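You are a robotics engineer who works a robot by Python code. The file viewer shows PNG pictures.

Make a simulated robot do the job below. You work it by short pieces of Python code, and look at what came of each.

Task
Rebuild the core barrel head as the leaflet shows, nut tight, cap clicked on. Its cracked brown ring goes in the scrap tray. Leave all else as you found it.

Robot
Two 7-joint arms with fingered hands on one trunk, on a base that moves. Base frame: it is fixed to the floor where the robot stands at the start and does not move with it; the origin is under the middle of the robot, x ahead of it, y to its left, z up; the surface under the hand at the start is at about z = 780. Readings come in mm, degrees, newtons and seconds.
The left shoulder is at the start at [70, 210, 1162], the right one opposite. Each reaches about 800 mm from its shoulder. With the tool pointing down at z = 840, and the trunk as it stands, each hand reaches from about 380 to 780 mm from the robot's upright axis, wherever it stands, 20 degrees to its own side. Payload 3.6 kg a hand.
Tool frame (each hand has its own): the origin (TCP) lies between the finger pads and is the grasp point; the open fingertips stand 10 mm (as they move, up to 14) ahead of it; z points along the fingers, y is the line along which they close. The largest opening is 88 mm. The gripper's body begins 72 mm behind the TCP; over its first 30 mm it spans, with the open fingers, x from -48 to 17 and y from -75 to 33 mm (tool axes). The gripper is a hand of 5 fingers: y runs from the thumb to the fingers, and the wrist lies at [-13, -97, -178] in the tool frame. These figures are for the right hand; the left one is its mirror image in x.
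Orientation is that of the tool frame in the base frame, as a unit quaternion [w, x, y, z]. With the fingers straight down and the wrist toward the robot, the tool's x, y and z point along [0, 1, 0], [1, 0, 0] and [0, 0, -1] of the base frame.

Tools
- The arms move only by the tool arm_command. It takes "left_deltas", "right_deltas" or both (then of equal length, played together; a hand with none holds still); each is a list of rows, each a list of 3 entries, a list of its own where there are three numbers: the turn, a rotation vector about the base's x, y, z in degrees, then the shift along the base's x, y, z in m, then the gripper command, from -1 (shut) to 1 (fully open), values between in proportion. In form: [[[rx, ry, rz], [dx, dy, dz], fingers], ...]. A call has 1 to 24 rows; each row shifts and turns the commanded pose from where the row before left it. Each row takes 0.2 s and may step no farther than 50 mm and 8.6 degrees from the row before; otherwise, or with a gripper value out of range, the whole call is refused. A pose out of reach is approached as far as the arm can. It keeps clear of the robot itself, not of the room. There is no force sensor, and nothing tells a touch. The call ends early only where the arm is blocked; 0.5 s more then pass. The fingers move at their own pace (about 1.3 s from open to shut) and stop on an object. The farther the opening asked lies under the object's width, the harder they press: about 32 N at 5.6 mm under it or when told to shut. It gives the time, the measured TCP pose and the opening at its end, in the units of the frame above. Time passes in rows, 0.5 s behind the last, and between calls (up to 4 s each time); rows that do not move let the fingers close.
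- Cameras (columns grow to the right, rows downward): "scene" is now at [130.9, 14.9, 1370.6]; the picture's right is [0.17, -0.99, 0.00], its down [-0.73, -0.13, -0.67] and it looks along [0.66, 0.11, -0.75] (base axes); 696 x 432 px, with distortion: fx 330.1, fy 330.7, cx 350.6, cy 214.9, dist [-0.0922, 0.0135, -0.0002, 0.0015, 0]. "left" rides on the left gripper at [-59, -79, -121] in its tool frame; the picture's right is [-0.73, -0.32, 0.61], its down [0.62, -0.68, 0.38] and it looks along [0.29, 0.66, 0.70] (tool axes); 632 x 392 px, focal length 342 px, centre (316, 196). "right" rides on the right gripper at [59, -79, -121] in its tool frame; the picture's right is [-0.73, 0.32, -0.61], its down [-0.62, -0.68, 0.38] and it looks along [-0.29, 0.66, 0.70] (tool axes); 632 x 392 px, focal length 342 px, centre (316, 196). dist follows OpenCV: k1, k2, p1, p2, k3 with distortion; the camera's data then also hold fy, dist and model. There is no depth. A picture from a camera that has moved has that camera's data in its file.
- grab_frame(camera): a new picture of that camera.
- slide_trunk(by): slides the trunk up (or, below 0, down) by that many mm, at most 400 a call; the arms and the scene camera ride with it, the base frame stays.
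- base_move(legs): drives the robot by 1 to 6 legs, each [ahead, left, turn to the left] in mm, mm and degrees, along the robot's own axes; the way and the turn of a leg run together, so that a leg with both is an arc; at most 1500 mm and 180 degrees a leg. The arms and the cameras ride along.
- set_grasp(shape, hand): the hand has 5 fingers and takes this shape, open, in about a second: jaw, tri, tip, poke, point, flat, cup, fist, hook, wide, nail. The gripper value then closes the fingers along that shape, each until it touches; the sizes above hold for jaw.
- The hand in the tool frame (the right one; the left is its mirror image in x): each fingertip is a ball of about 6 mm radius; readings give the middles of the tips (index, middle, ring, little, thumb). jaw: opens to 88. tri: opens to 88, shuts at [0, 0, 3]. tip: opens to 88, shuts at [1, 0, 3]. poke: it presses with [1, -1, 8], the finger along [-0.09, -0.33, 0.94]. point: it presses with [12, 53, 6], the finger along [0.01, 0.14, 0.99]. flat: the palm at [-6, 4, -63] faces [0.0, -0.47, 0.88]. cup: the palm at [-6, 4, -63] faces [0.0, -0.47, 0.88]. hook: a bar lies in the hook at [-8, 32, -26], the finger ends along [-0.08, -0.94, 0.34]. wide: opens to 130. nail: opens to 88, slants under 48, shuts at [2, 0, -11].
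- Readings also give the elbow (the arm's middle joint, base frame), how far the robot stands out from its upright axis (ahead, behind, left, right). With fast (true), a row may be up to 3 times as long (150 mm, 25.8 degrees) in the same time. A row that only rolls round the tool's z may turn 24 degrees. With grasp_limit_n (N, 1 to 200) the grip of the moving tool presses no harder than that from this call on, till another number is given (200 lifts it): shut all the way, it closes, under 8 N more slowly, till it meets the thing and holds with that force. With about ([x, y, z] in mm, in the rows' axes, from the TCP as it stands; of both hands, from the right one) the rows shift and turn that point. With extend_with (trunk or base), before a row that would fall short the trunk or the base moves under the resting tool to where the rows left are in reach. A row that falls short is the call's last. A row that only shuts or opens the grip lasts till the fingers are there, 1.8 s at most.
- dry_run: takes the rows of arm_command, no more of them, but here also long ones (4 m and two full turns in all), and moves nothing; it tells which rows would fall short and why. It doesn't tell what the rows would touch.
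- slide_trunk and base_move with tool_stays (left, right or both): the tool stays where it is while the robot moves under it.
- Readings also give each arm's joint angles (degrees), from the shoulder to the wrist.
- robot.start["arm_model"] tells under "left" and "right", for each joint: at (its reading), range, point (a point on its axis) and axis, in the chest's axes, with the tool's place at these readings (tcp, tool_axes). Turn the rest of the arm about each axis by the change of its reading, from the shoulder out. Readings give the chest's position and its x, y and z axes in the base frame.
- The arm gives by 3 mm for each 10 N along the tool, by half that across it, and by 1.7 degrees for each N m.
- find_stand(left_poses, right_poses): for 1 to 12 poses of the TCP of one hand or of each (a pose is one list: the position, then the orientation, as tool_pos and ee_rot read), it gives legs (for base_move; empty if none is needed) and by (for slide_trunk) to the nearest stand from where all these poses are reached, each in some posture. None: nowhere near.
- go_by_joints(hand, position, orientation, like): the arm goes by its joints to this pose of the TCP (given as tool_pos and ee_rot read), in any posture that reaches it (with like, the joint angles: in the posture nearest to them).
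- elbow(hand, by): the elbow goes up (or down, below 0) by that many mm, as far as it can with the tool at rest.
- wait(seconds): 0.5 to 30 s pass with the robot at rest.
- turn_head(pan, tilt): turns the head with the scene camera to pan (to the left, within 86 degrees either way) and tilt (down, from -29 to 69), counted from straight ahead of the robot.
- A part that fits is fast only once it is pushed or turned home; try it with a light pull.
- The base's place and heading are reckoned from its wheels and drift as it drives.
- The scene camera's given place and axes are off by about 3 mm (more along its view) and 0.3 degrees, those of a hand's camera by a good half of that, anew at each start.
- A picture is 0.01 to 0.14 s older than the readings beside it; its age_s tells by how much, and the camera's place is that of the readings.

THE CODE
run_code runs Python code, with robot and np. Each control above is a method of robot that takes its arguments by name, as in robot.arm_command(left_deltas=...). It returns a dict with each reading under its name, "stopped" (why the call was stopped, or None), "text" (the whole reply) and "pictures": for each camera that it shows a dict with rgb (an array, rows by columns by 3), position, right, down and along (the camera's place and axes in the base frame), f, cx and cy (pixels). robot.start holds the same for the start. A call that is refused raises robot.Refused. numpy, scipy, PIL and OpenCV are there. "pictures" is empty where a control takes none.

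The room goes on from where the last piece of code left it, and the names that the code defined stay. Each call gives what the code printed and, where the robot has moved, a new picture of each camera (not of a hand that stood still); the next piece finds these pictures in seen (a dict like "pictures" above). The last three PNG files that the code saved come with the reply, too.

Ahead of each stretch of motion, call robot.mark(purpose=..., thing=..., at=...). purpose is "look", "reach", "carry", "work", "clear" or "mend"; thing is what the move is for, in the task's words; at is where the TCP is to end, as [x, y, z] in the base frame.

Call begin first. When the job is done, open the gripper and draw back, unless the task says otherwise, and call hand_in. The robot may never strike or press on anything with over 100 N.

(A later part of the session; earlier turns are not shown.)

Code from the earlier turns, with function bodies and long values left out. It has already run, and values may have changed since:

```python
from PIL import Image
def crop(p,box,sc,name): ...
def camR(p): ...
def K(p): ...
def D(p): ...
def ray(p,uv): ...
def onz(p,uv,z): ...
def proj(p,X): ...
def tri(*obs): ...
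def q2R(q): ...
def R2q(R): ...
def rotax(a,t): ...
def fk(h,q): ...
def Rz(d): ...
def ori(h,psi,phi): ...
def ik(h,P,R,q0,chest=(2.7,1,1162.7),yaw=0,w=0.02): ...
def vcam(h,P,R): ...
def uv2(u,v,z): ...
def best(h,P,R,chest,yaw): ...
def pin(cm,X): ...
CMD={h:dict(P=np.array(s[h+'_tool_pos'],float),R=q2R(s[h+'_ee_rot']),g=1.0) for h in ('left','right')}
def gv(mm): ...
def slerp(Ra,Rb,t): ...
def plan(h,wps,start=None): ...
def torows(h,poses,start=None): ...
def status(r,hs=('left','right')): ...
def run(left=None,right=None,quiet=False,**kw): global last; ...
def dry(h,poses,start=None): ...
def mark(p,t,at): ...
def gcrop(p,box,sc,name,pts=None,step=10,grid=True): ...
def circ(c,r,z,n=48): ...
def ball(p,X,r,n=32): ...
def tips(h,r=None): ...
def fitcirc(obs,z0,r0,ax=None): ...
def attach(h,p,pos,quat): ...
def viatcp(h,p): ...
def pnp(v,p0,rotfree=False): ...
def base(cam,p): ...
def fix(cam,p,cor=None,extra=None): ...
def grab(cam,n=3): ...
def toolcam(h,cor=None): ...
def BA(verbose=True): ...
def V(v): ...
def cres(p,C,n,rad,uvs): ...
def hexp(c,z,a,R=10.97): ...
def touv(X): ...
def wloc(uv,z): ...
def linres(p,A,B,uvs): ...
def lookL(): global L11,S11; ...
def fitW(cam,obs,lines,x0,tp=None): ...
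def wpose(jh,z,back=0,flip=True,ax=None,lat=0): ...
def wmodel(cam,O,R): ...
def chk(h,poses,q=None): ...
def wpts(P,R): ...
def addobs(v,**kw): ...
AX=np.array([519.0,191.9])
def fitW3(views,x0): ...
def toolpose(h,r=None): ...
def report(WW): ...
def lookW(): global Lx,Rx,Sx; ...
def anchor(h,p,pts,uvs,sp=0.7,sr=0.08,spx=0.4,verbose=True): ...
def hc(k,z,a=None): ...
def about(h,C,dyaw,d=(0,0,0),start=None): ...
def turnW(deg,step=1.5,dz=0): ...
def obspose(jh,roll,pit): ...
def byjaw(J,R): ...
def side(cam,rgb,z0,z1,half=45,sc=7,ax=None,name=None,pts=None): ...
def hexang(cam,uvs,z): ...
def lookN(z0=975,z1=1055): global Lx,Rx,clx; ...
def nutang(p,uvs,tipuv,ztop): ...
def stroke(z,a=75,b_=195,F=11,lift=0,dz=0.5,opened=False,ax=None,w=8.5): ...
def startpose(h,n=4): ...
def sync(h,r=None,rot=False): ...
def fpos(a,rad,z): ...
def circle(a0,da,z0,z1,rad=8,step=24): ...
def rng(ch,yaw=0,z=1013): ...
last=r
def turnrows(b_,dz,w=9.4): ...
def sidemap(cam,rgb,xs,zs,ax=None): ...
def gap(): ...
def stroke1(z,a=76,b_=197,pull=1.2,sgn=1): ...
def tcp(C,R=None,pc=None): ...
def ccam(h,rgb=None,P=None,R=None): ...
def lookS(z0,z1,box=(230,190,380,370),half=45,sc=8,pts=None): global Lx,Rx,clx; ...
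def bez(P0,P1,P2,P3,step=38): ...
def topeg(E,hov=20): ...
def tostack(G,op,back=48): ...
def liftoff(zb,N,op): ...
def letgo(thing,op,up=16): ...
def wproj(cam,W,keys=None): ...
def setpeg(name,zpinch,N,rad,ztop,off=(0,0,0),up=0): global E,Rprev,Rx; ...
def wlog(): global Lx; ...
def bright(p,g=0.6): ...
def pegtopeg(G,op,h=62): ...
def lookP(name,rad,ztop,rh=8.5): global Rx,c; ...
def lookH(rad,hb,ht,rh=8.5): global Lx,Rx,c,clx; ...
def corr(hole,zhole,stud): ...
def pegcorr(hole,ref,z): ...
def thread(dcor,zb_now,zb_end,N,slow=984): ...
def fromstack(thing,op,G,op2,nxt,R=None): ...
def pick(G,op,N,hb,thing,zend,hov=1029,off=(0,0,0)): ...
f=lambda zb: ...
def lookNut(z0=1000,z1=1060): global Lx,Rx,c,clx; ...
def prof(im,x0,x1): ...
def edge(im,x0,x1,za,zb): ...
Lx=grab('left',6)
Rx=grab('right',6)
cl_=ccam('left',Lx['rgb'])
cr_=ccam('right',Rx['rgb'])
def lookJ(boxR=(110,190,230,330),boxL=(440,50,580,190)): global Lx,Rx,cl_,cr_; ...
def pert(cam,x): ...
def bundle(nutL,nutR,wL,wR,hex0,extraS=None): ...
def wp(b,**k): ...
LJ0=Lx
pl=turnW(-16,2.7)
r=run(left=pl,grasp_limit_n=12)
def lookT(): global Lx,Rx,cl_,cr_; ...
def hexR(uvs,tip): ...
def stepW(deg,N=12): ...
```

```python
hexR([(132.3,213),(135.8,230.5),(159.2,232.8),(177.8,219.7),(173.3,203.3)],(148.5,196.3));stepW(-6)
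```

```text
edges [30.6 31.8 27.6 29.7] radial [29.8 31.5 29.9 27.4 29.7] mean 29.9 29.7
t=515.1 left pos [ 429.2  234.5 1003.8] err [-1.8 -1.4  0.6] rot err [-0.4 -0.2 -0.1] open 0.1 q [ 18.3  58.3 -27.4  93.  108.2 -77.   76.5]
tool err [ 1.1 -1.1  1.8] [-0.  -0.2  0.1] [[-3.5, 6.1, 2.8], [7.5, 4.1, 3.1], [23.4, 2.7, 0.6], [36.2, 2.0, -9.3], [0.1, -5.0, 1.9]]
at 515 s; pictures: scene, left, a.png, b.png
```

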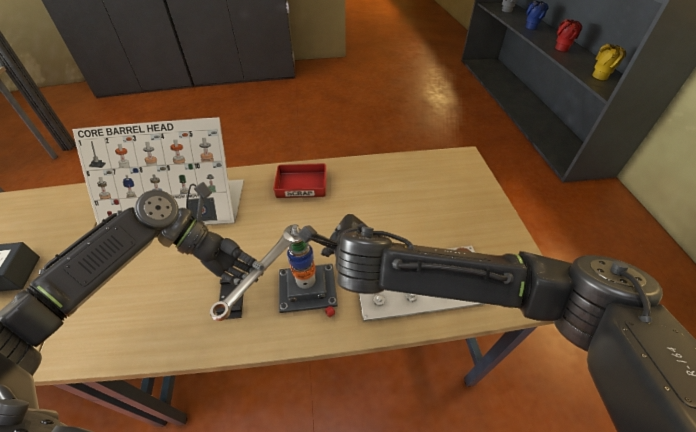

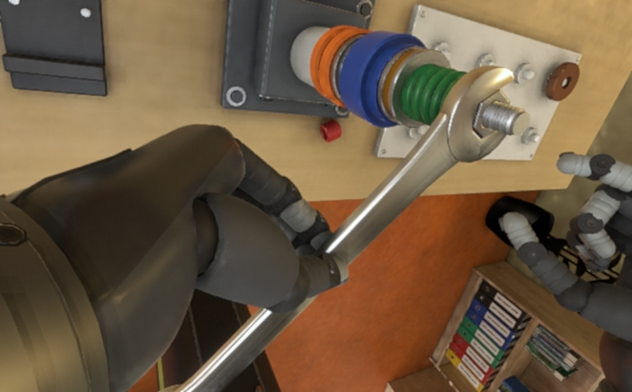

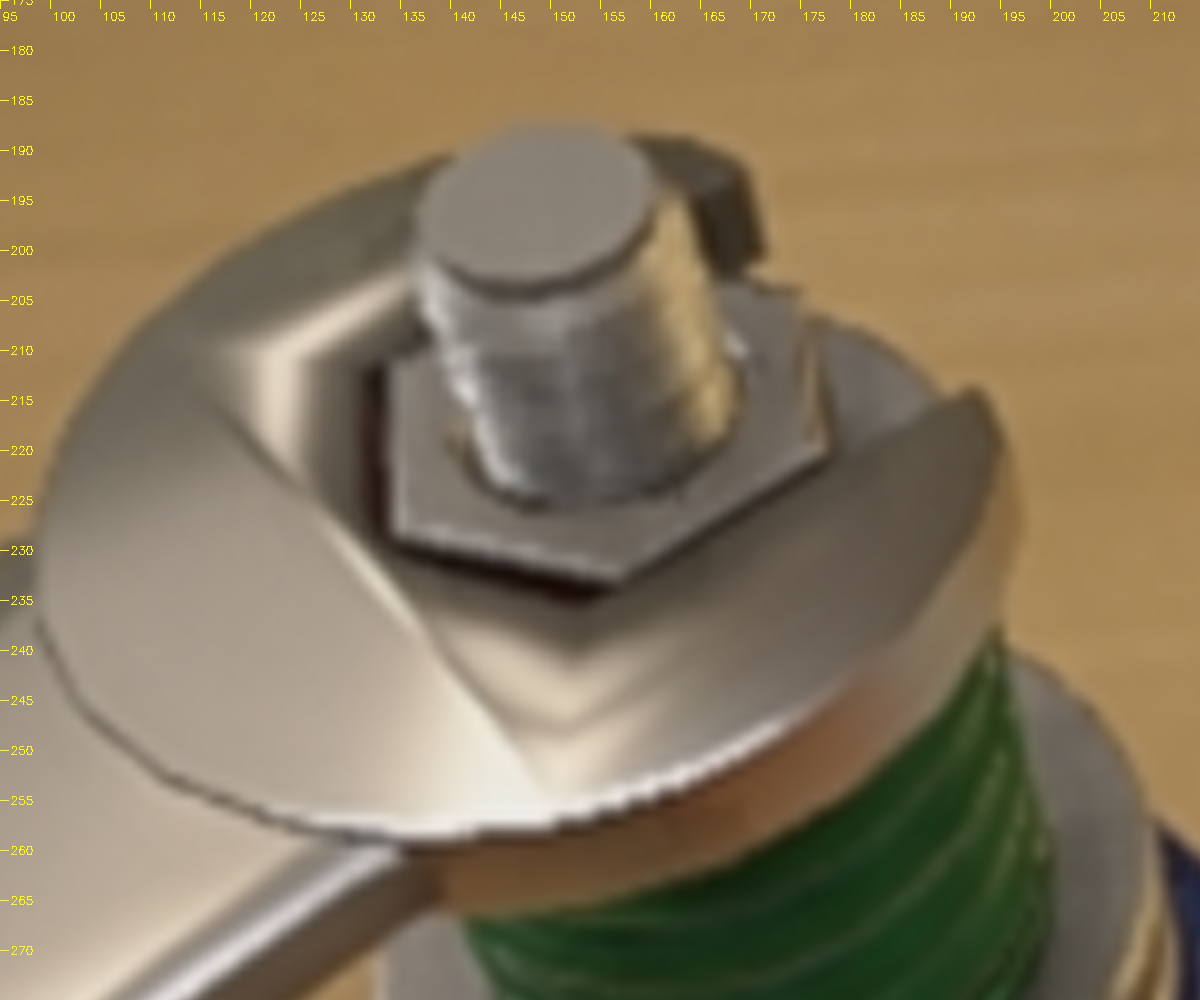

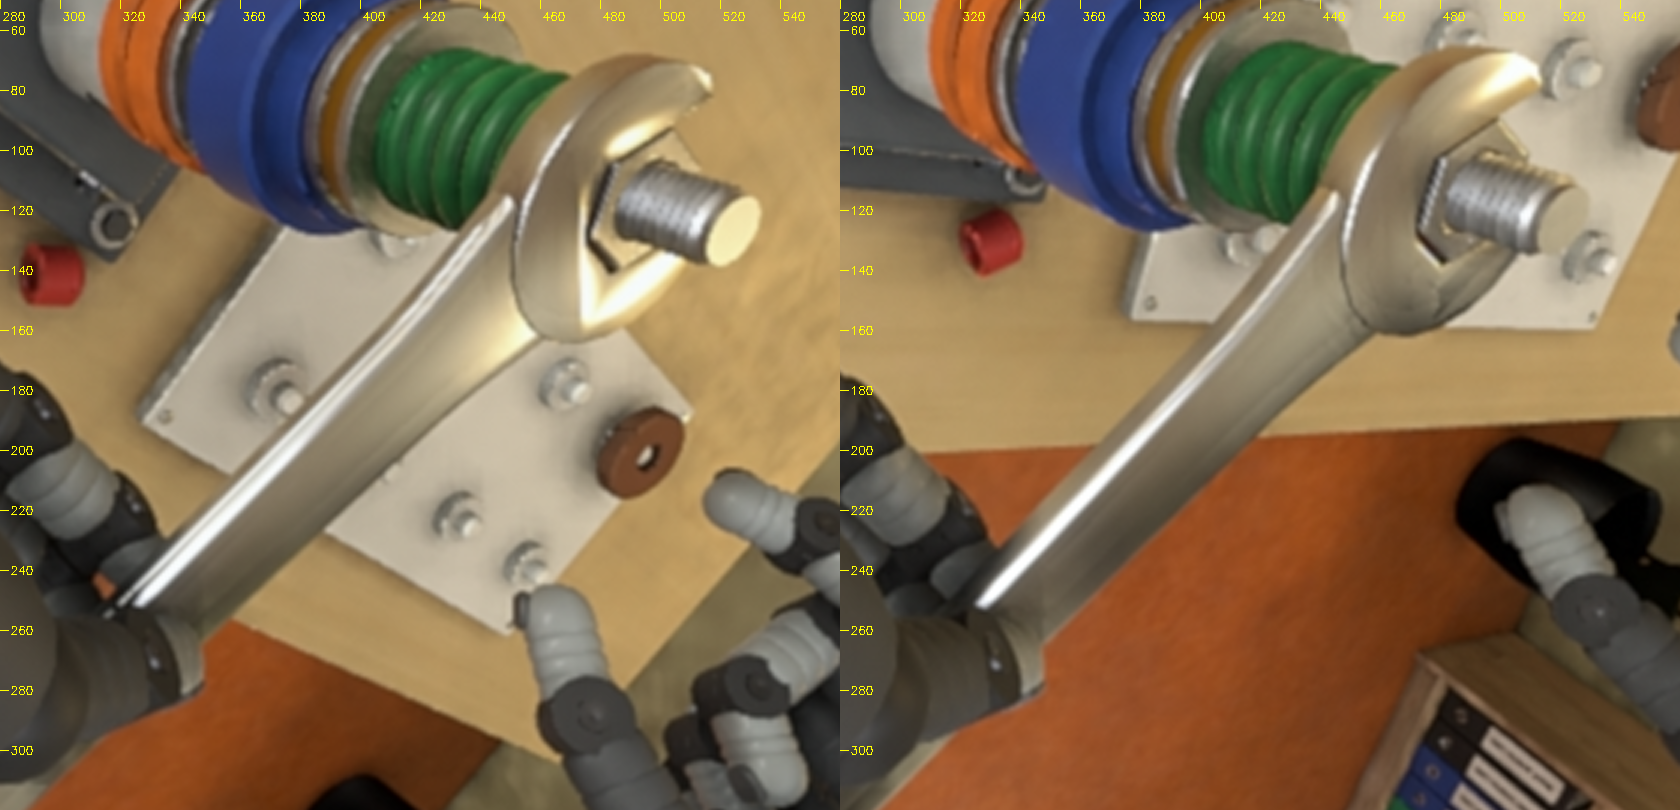

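```python
hexR([(133.7,211.3),(134.2,228.7),(156.7,233.3),(177.7,220.7),(175.2,204)],(148.5,196.2));stepW(-5)
```

```text
edges [24.1 24.8 22.2 24.9] radial [24.2 24.4 24.1 24.1 24. ] mean 24.0 24.2
t=516.2 left pos [ 434.6  241.8 1004.3] err [-0.5 -1.5  1. ] rot err [-0.5  0.2 -0. ] open 0.0 q [ 26.3  58.5 -35.4  87.5 111.4 -80.4  71. ]
tool err [-0.3 -1.1  1.4] [ 0.2 -0.1  0. ] [[-3.5, 6.1, 2.8], [7.5, 4.1, 3.1], [23.4, 2.7, 0.6], [36.2, 2.0, -9.3], [0.1, -5.0, 1.9]]
at 516 s; pictures: scene, left, a.png, b.png
```

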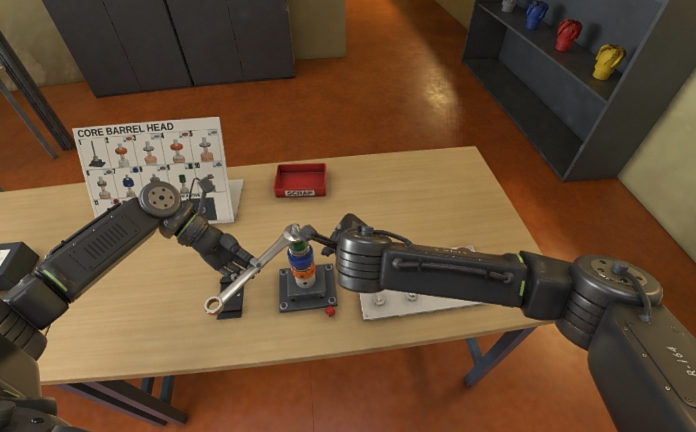

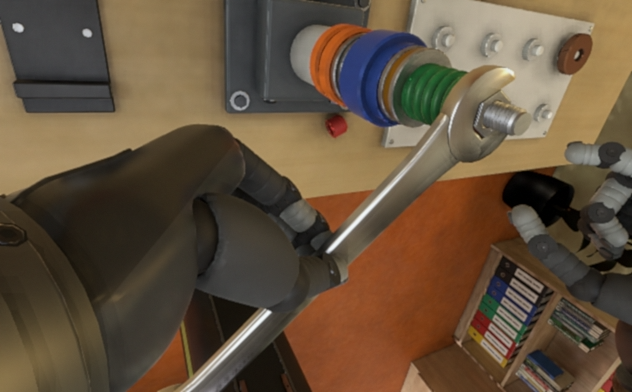

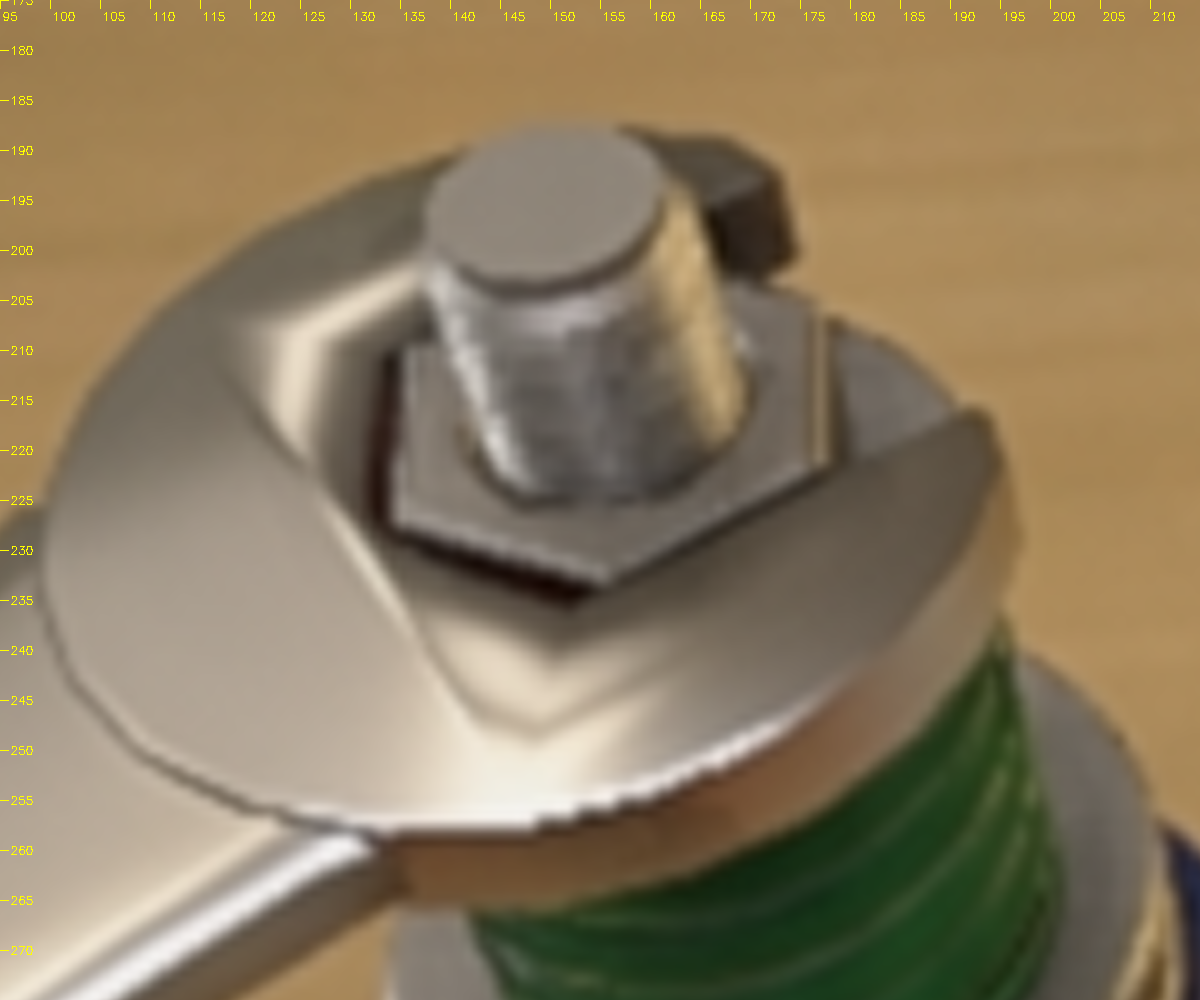

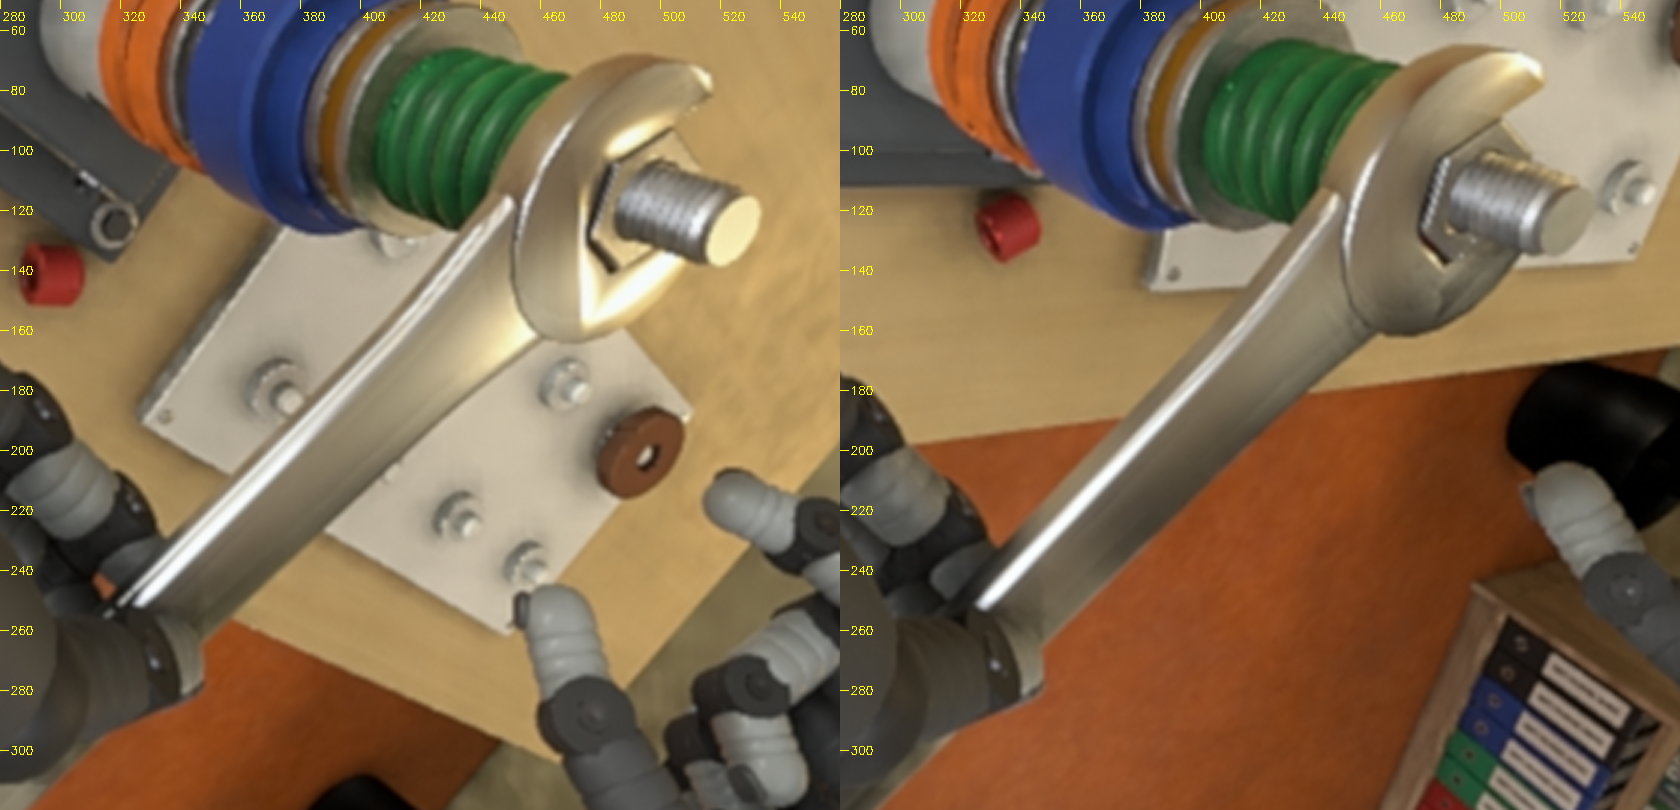

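```python
hexR([(135.4,209.5),(133.8,227.5),(155.6,233.5),(177.8,222),(177.3,205.2)],(149.4,196));d=dry('left',turnW(-4,2.0))
if 'every row' in d['text']: stepW(-4)
```

```text
edges [19.4 20.5 17.3 20. ] radial [18.9 19.7 19.6 19.3 17.7] mean 19.3 19.0
every row is in reach
left fingertips at the last pose, as now bent (base frame): [[442.0, 245.0, 998.0], [432.0, 249.0, 997.0], [419.0, 257.0, 995.0], [412.0, 273.0, 993.0], [437.0, 247.0, 1008.0]]
t=517.0 left pos [ 437.   247.9 1003.3] err [-2. -1. -0.] rot err [-0.1  0.1 -0.1] open 0.1 q [ 35.4  59.8 -47.1  83.  115.8 -80.8  65.3]
tool err [ 1.4 -0.5  1.7] [-0.3 -0.1  0. ] [[-3.5, 6.1, 2.8], [7.5, 4.1, 3.1], [23.4, 2.7, 0.6], [36.2, 2.0, -9.3], [0.1, -5.0, 1.9]]
at 517 s; pictures: scene, left, a.png, b.png
```

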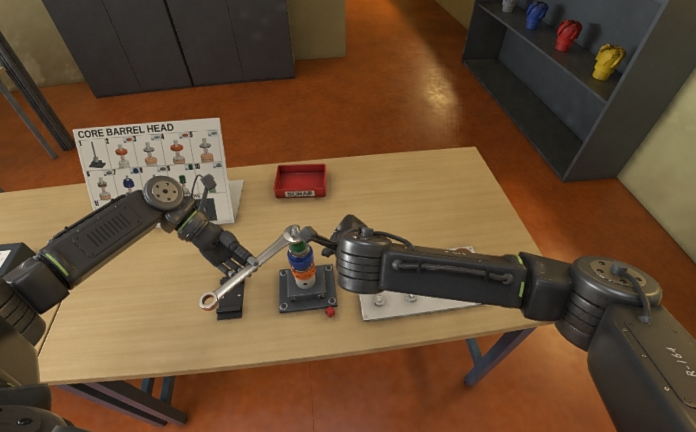

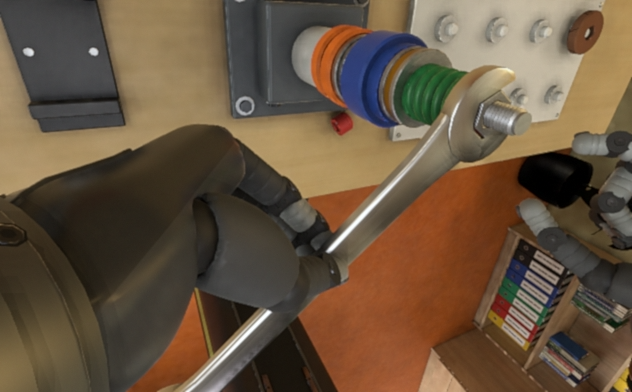

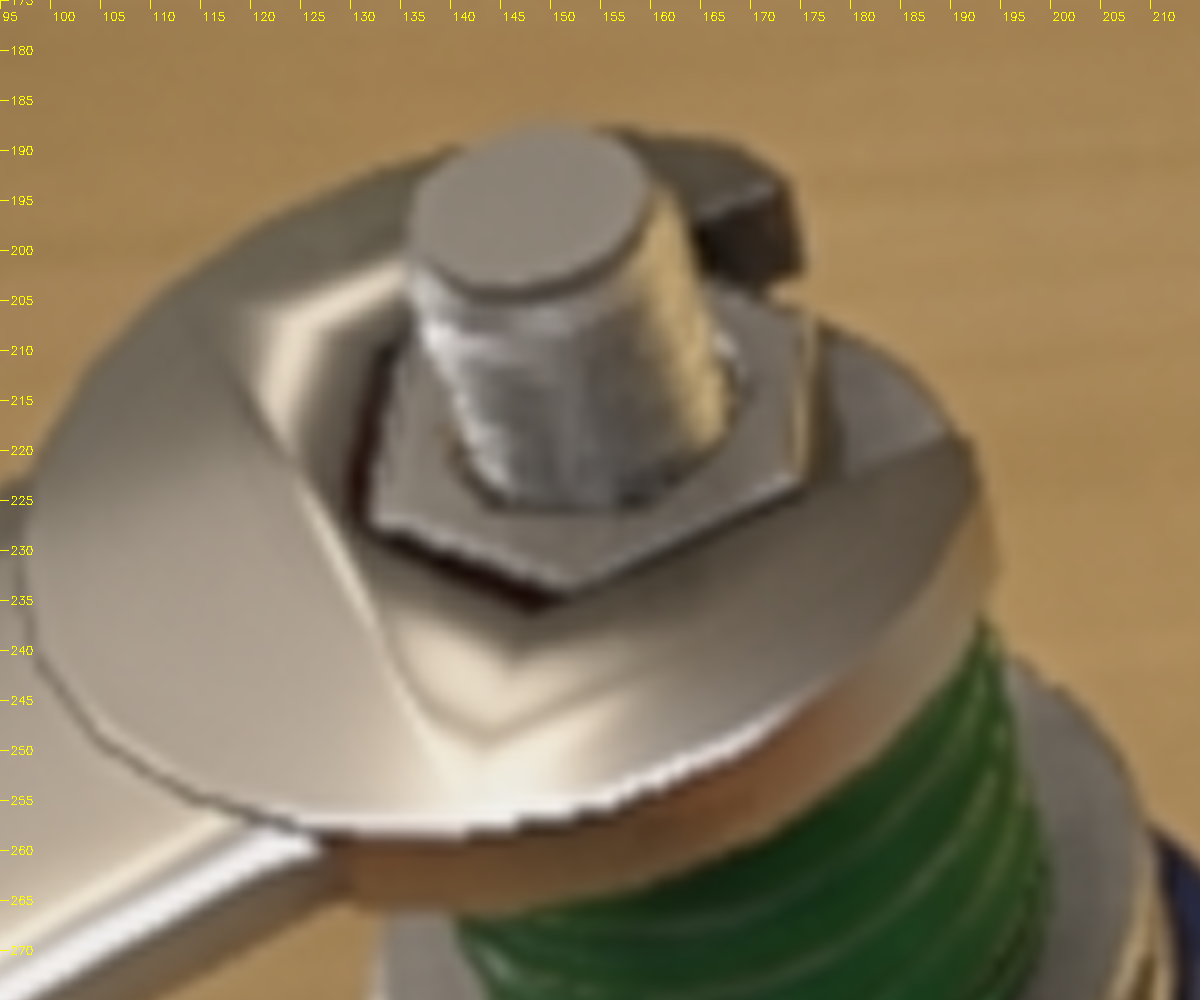

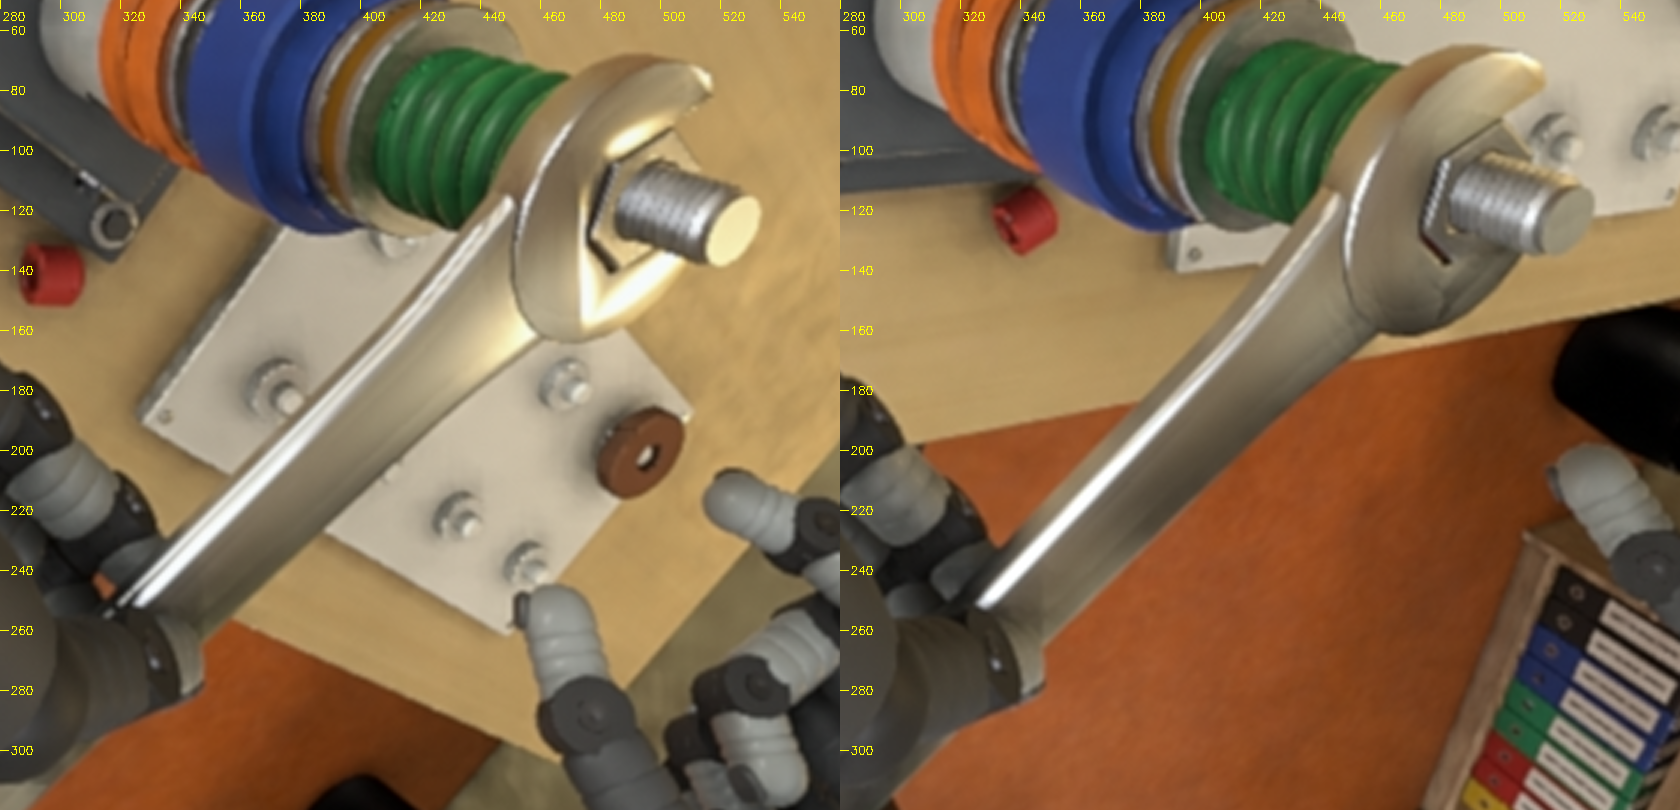

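```python
import inspect
lookT()
S=grab('scene',2)
Image.fromarray(np.hstack([Lx['rgb'],Rx['rgb']]).astype(np.uint8)).save('c.png')
print(CMD['left'], last['left_tool_pos'], last.get('left_joints'))
print([k for k in last.keys()])
dry('left',turnW(-4,2.0)); dry('left',turnW(-8,2.0))
```

```text
{'P': array([ 438.7,  248.9, 1003.3]), 'R': array([[-0.9,  0.3, -0.4],
       [ 0.4, -0. , -0.9],
       [-0.3, -1. , -0.1]]), 'g': -1} [437.0, 247.9, 1003.3] None
['stopped', 'text', 'time_s', 'left_tool_pos', 'left_ee_rot', 'left_opening', 'left_shape', 'left_fingertips', 'left_joint angles', 'left_elbow', 'right_tool_pos', 'right_ee_rot', 'right_opening', 'right_shape', 'right_fingertips', 'right_joint angles', 'right_elbow', "left joints allow a turn about the tool's z of", 'trunk travel left (down, up)', 'robot x, y, heading', 'stands out', 'chest position', 'chest axes', 'head pan, tilt', 'pictures']
every row is in reach
left fingertips at the last pose, as now bent (base frame): [[446.0, 250.0, 998.0], [436.0, 255.0, 997.0], [424.0, 264.0, 995.0], [418.0, 280.0, 993.0], [441.0, 253.0, 1008.0]]
every row is in reach
left fingertips at the last pose, as now bent (base frame): [[450.0, 255.0, 998.0], [441.0, 261.0, 997.0], [429.0, 271.0, 995.0], [424.0, 287.0, 993.0], [445.0, 258.0, 1008.0]]
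at 517 s; pictures: scene, a.png, b.png, c.png
```

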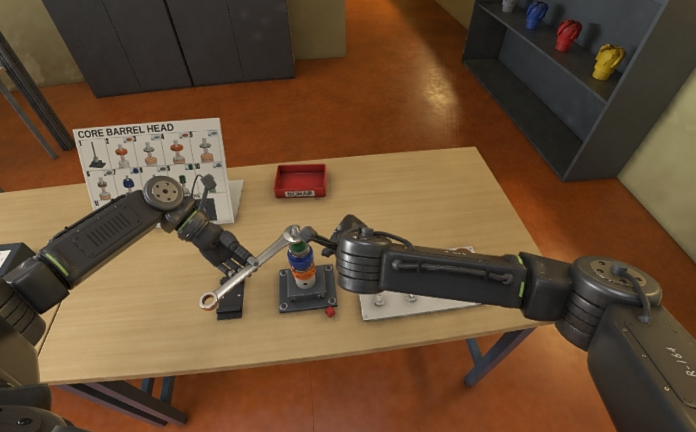

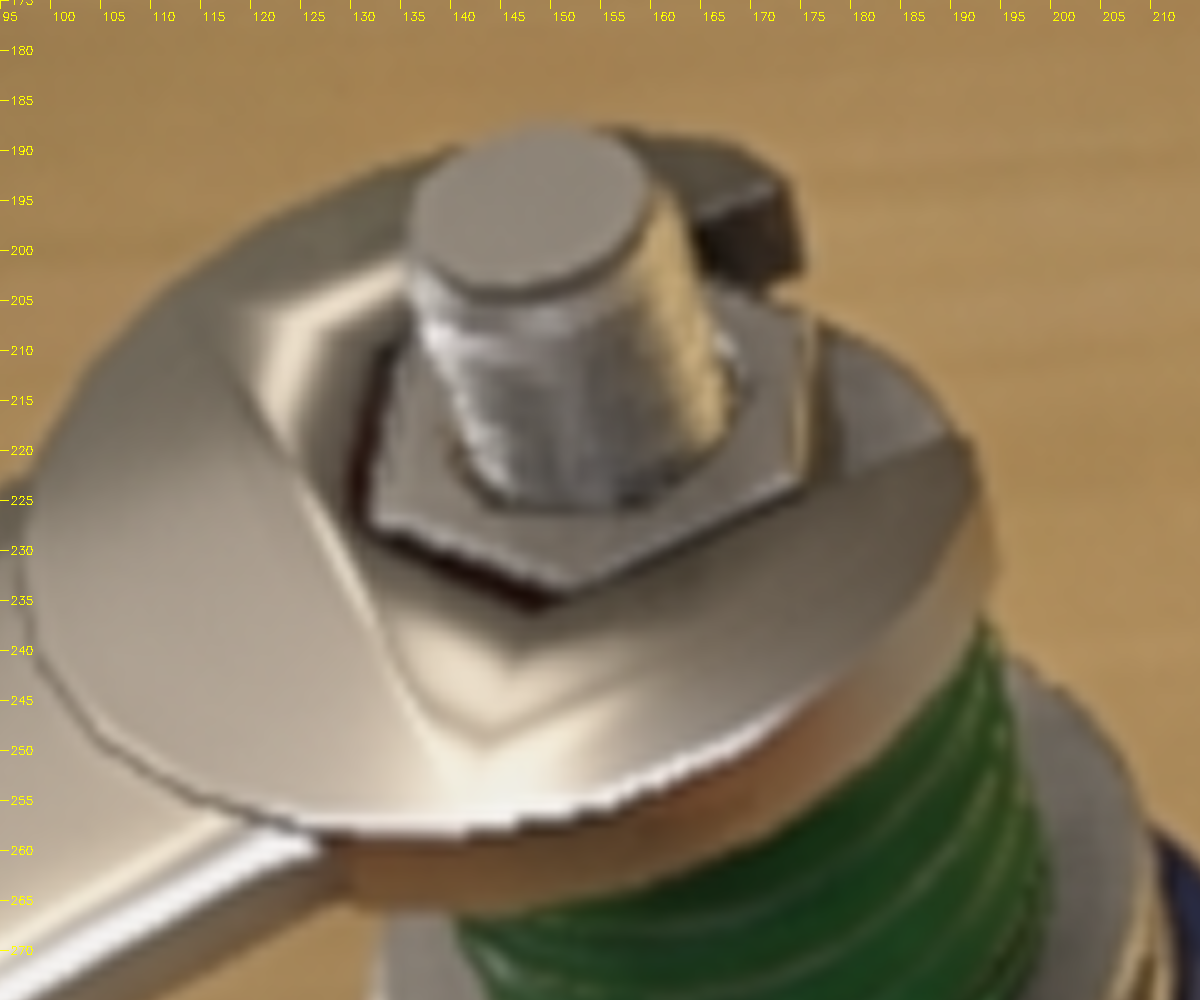

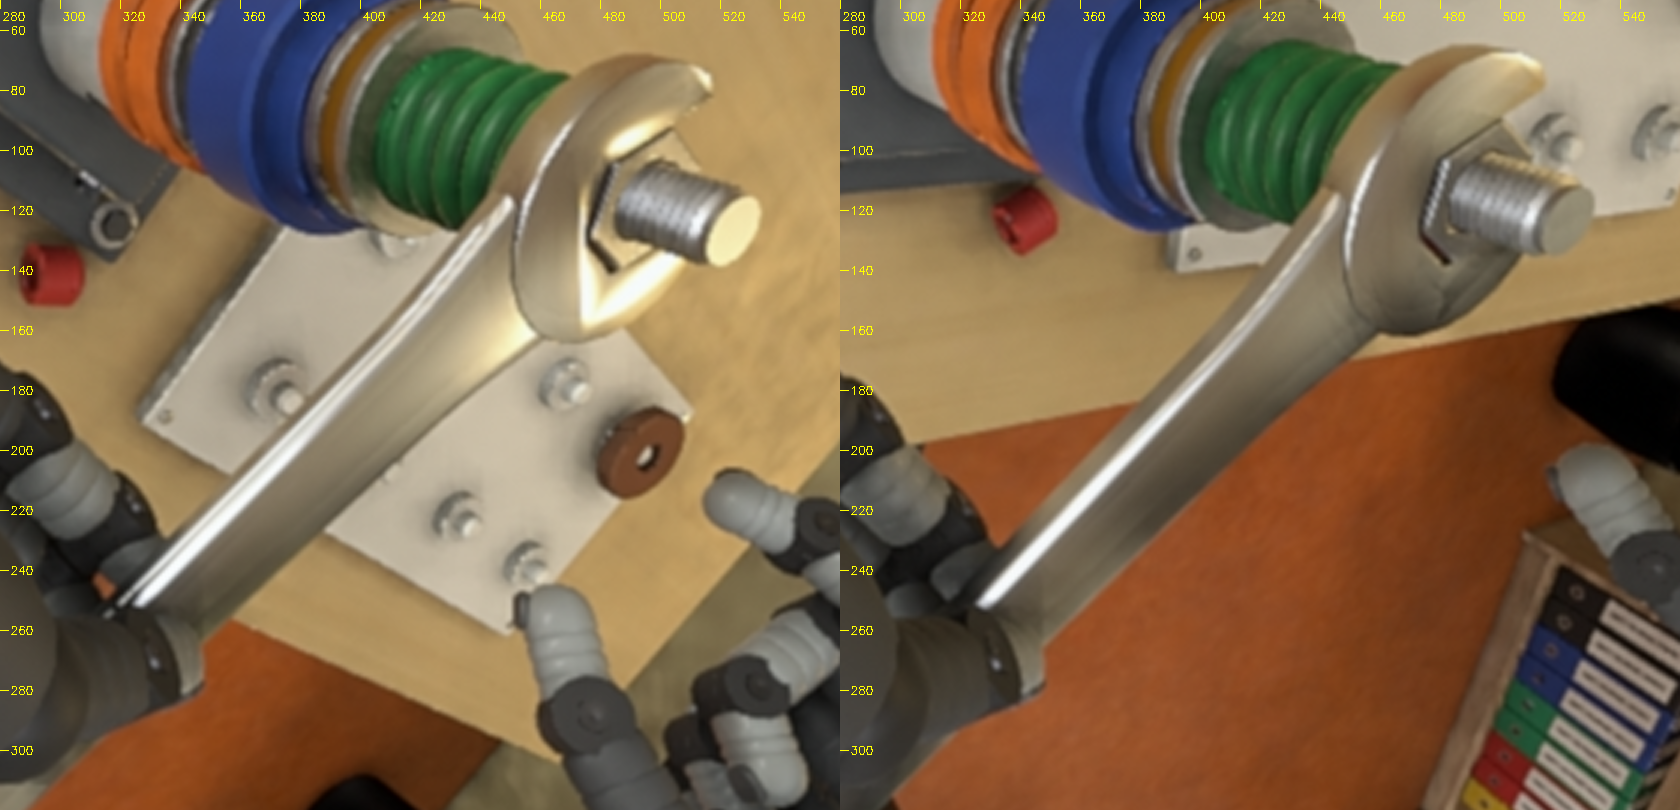

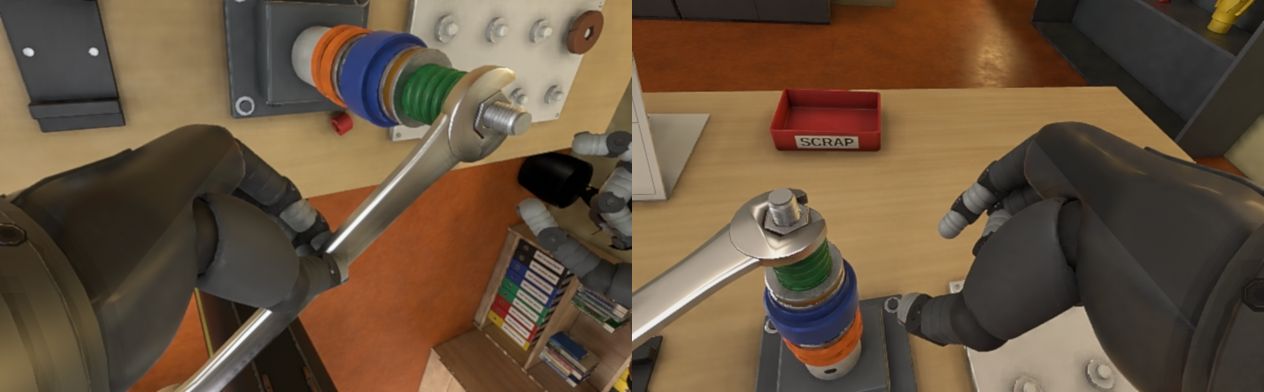

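```python
hexR([(134,210),(132,227),(152,233.3),(174.5,222),(175,206)],(147.7,196))
stepW(-5)
print(last['left_joint angles'])
```

```text
edges [18.4 18.2 16.5 17.8] radial [20.1 18.1 15.1 17.9 16.4] mean 17.7 17.5
t=518.1 left pos [ 442.8  255.5 1003.5] err [-1.2 -0.1  0.2] rot err [-0.4  0.   0. ] open 0.2 q [ 51.5  60.6 -68.5  77.2 124.4 -80.4  56.9]
tool err [ 0.9 -0.5  0.7] [ 0.4  0.1 -0. ] [[-3.5, 4.7, 2.9], [7.7, 3.2, 3.3], [24.3, 0.9, 0.4], [36.2, 2.0, -9.3], [0.1, -5.9, 1.9]]
[51.5, 60.6, -68.5, 77.2, 124.4, -80.4, 56.9]
at 518 s; pictures: scene, left, a.png, b.png
```

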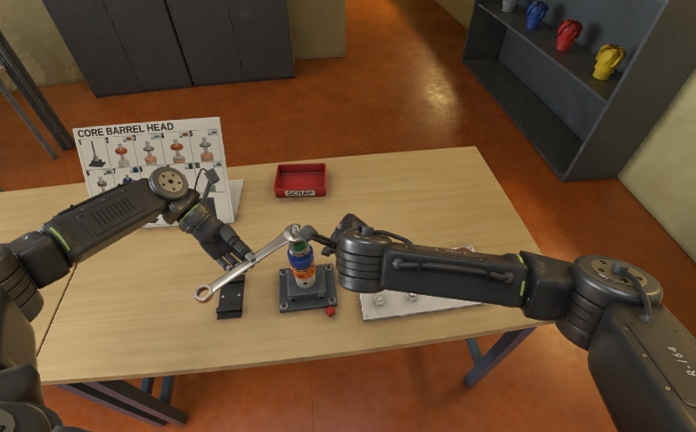

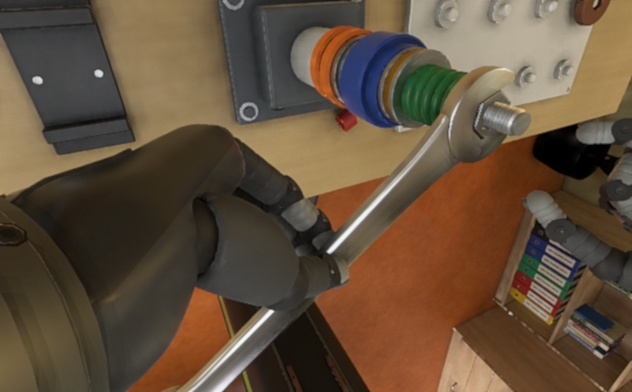

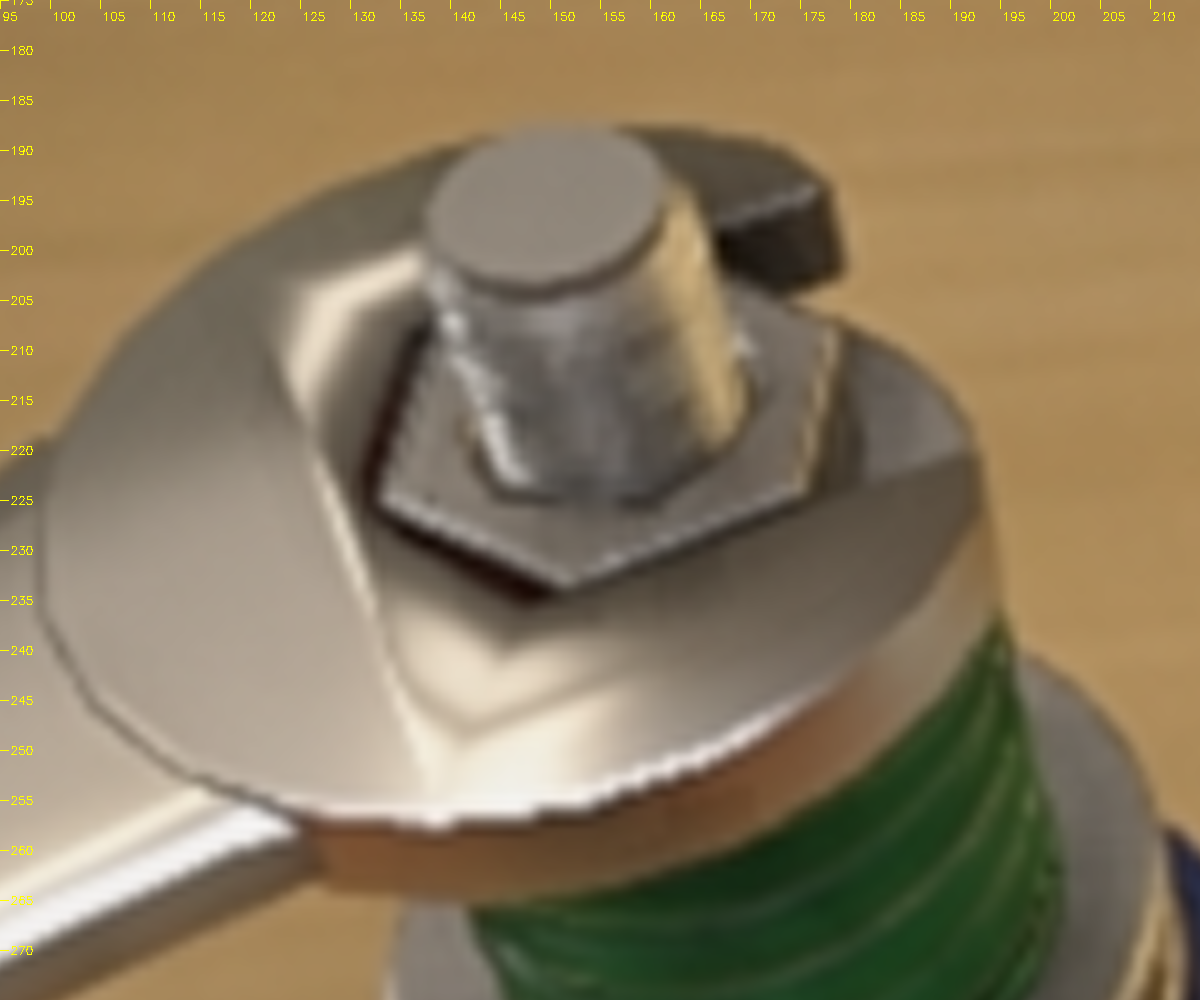

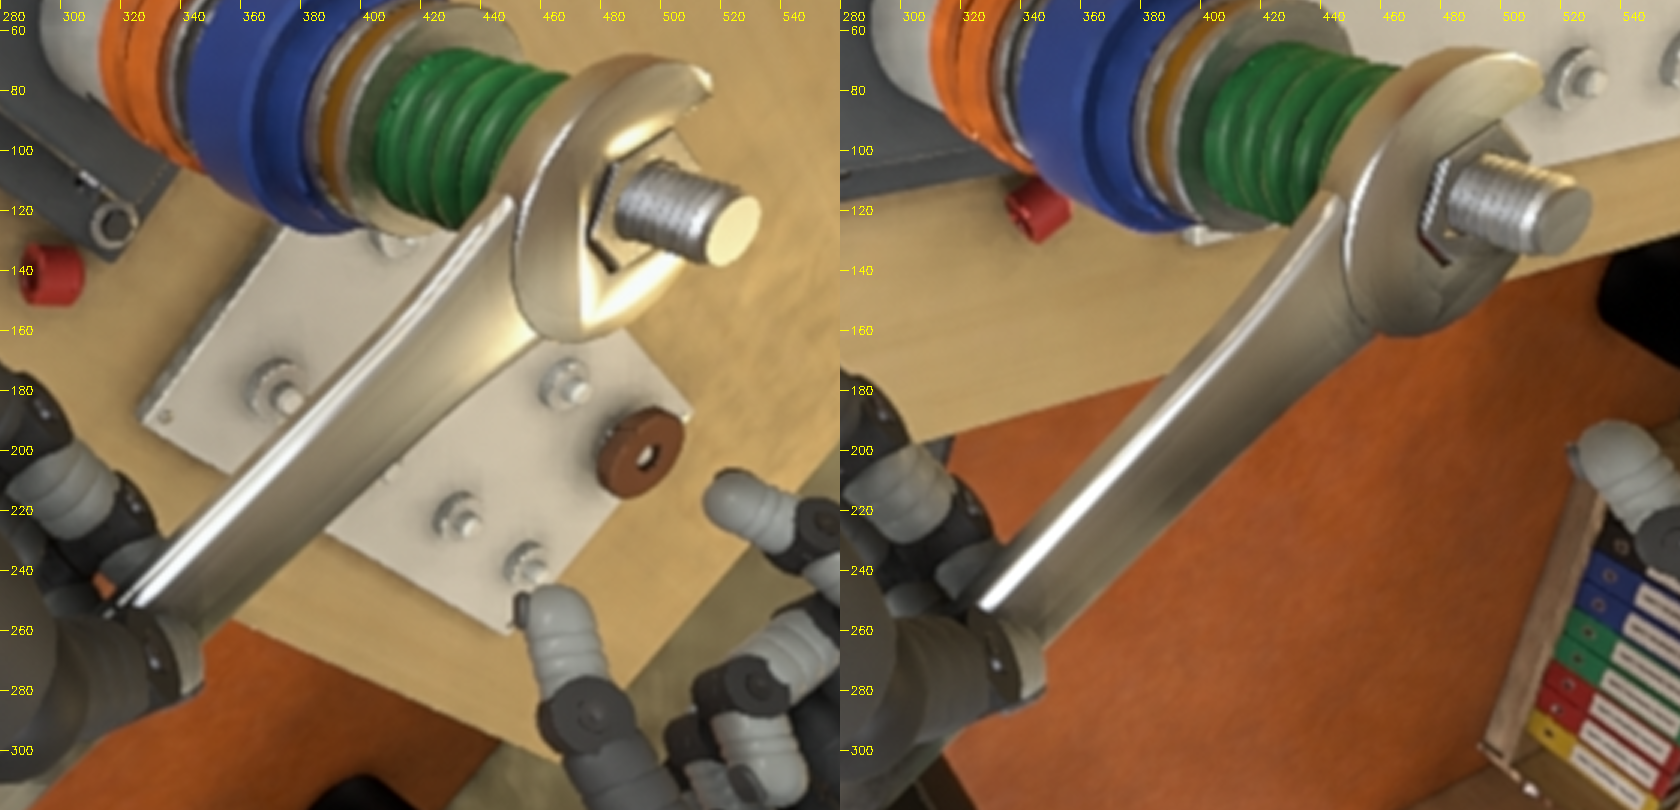

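```python
hexR([(137.5,207),(133,224.5),(152,232.7),(175,223.2),(178,207.5)],(149.2,195.7))
for d in (-4,-8,-12,-16):
    print(d); dry('left',turnW(d,2.0))
```

```text
edges [12.4 12.2 10.6 10.9] radial [10.6 10.9 11.5 12.8  8.1] mean 11.5 10.8
-4
every row is in reach
left fingertips at the last pose, as now bent (base frame): [[452.0, 256.0, 999.0], [442.0, 262.0, 998.0], [430.0, 274.0, 996.0], [426.0, 289.0, 993.0], [446.0, 259.0, 1009.0]]
-8
every row is in reach
left fingertips at the last pose, as now bent (base frame): [[456.0, 260.0, 999.0], [447.0, 268.0, 998.0], [436.0, 280.0, 996.0], [433.0, 295.0, 993.0], [451.0, 264.0, 1009.0]]
-12
every row is in reach
left fingertips at the last pose, as now bent (base frame): [[461.0, 265.0, 999.0], [452.0, 272.0, 998.0], [442.0, 285.0, 996.0], [440.0, 301.0, 993.0], [456.0, 269.0, 1009.0]]
-16
left hand would fall short: row 8 (row 8: joint 5, 6 at its end (1 is at the shoulder); short by 3.0 mm and 1.0 degrees; no clear posture reaches the last pose from here; it does with the base 100.0 mm ahead and 0.0 to the left; it does with the tool turned by [10.0, -9.0, -8.0] degrees about the base axes; with extend_with the robot looks for a place from which the rows are in reach)
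left fingertips at the last pose, as now bent (base frame): [[467.0, 268.0, 999.0], [458.0, 277.0, 998.0], [449.0, 290.0, 996.0], [448.0, 306.0, 993.0], [462.0, 273.0, 1009.0]]
at 518 s; pictures: scene
```

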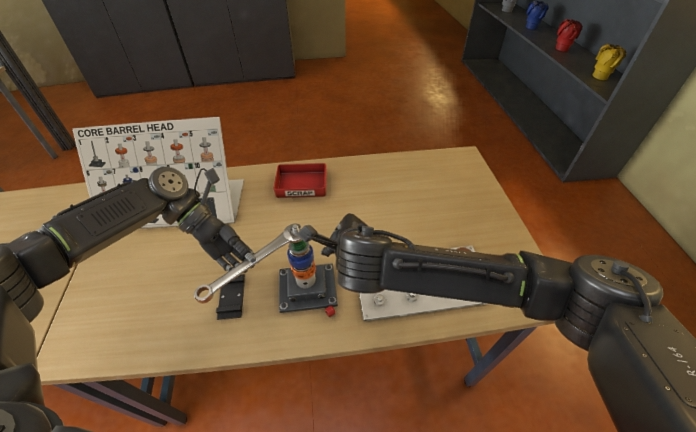

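```python
stepW(-6)
print(last['left_joint angles'])
```

```text
t=519.2 left pos [ 449.2  262.7 1003.8] err [-2.2 -0.5  0.5] rot err [-0.2  0.1  0.1] open 0.2 q [ 70.6  57.4 -96.   69.9 136.1 -80.5  45.9]
tool err [ 1.3 -1.   1.6] [0.1 0.2 0.1] [[-3.5, 4.7, 2.9], [7.7, 3.2, 3.3], [23.8, 1.6, 1.2], [36.2, 2.0, -9.3], [0.1, -5.9, 1.9]]
[70.6, 57.4, -96.0, 69.9, 136.1, -80.5, 45.9]
at 519 s; pictures: scene, left, a.png, b.png
```

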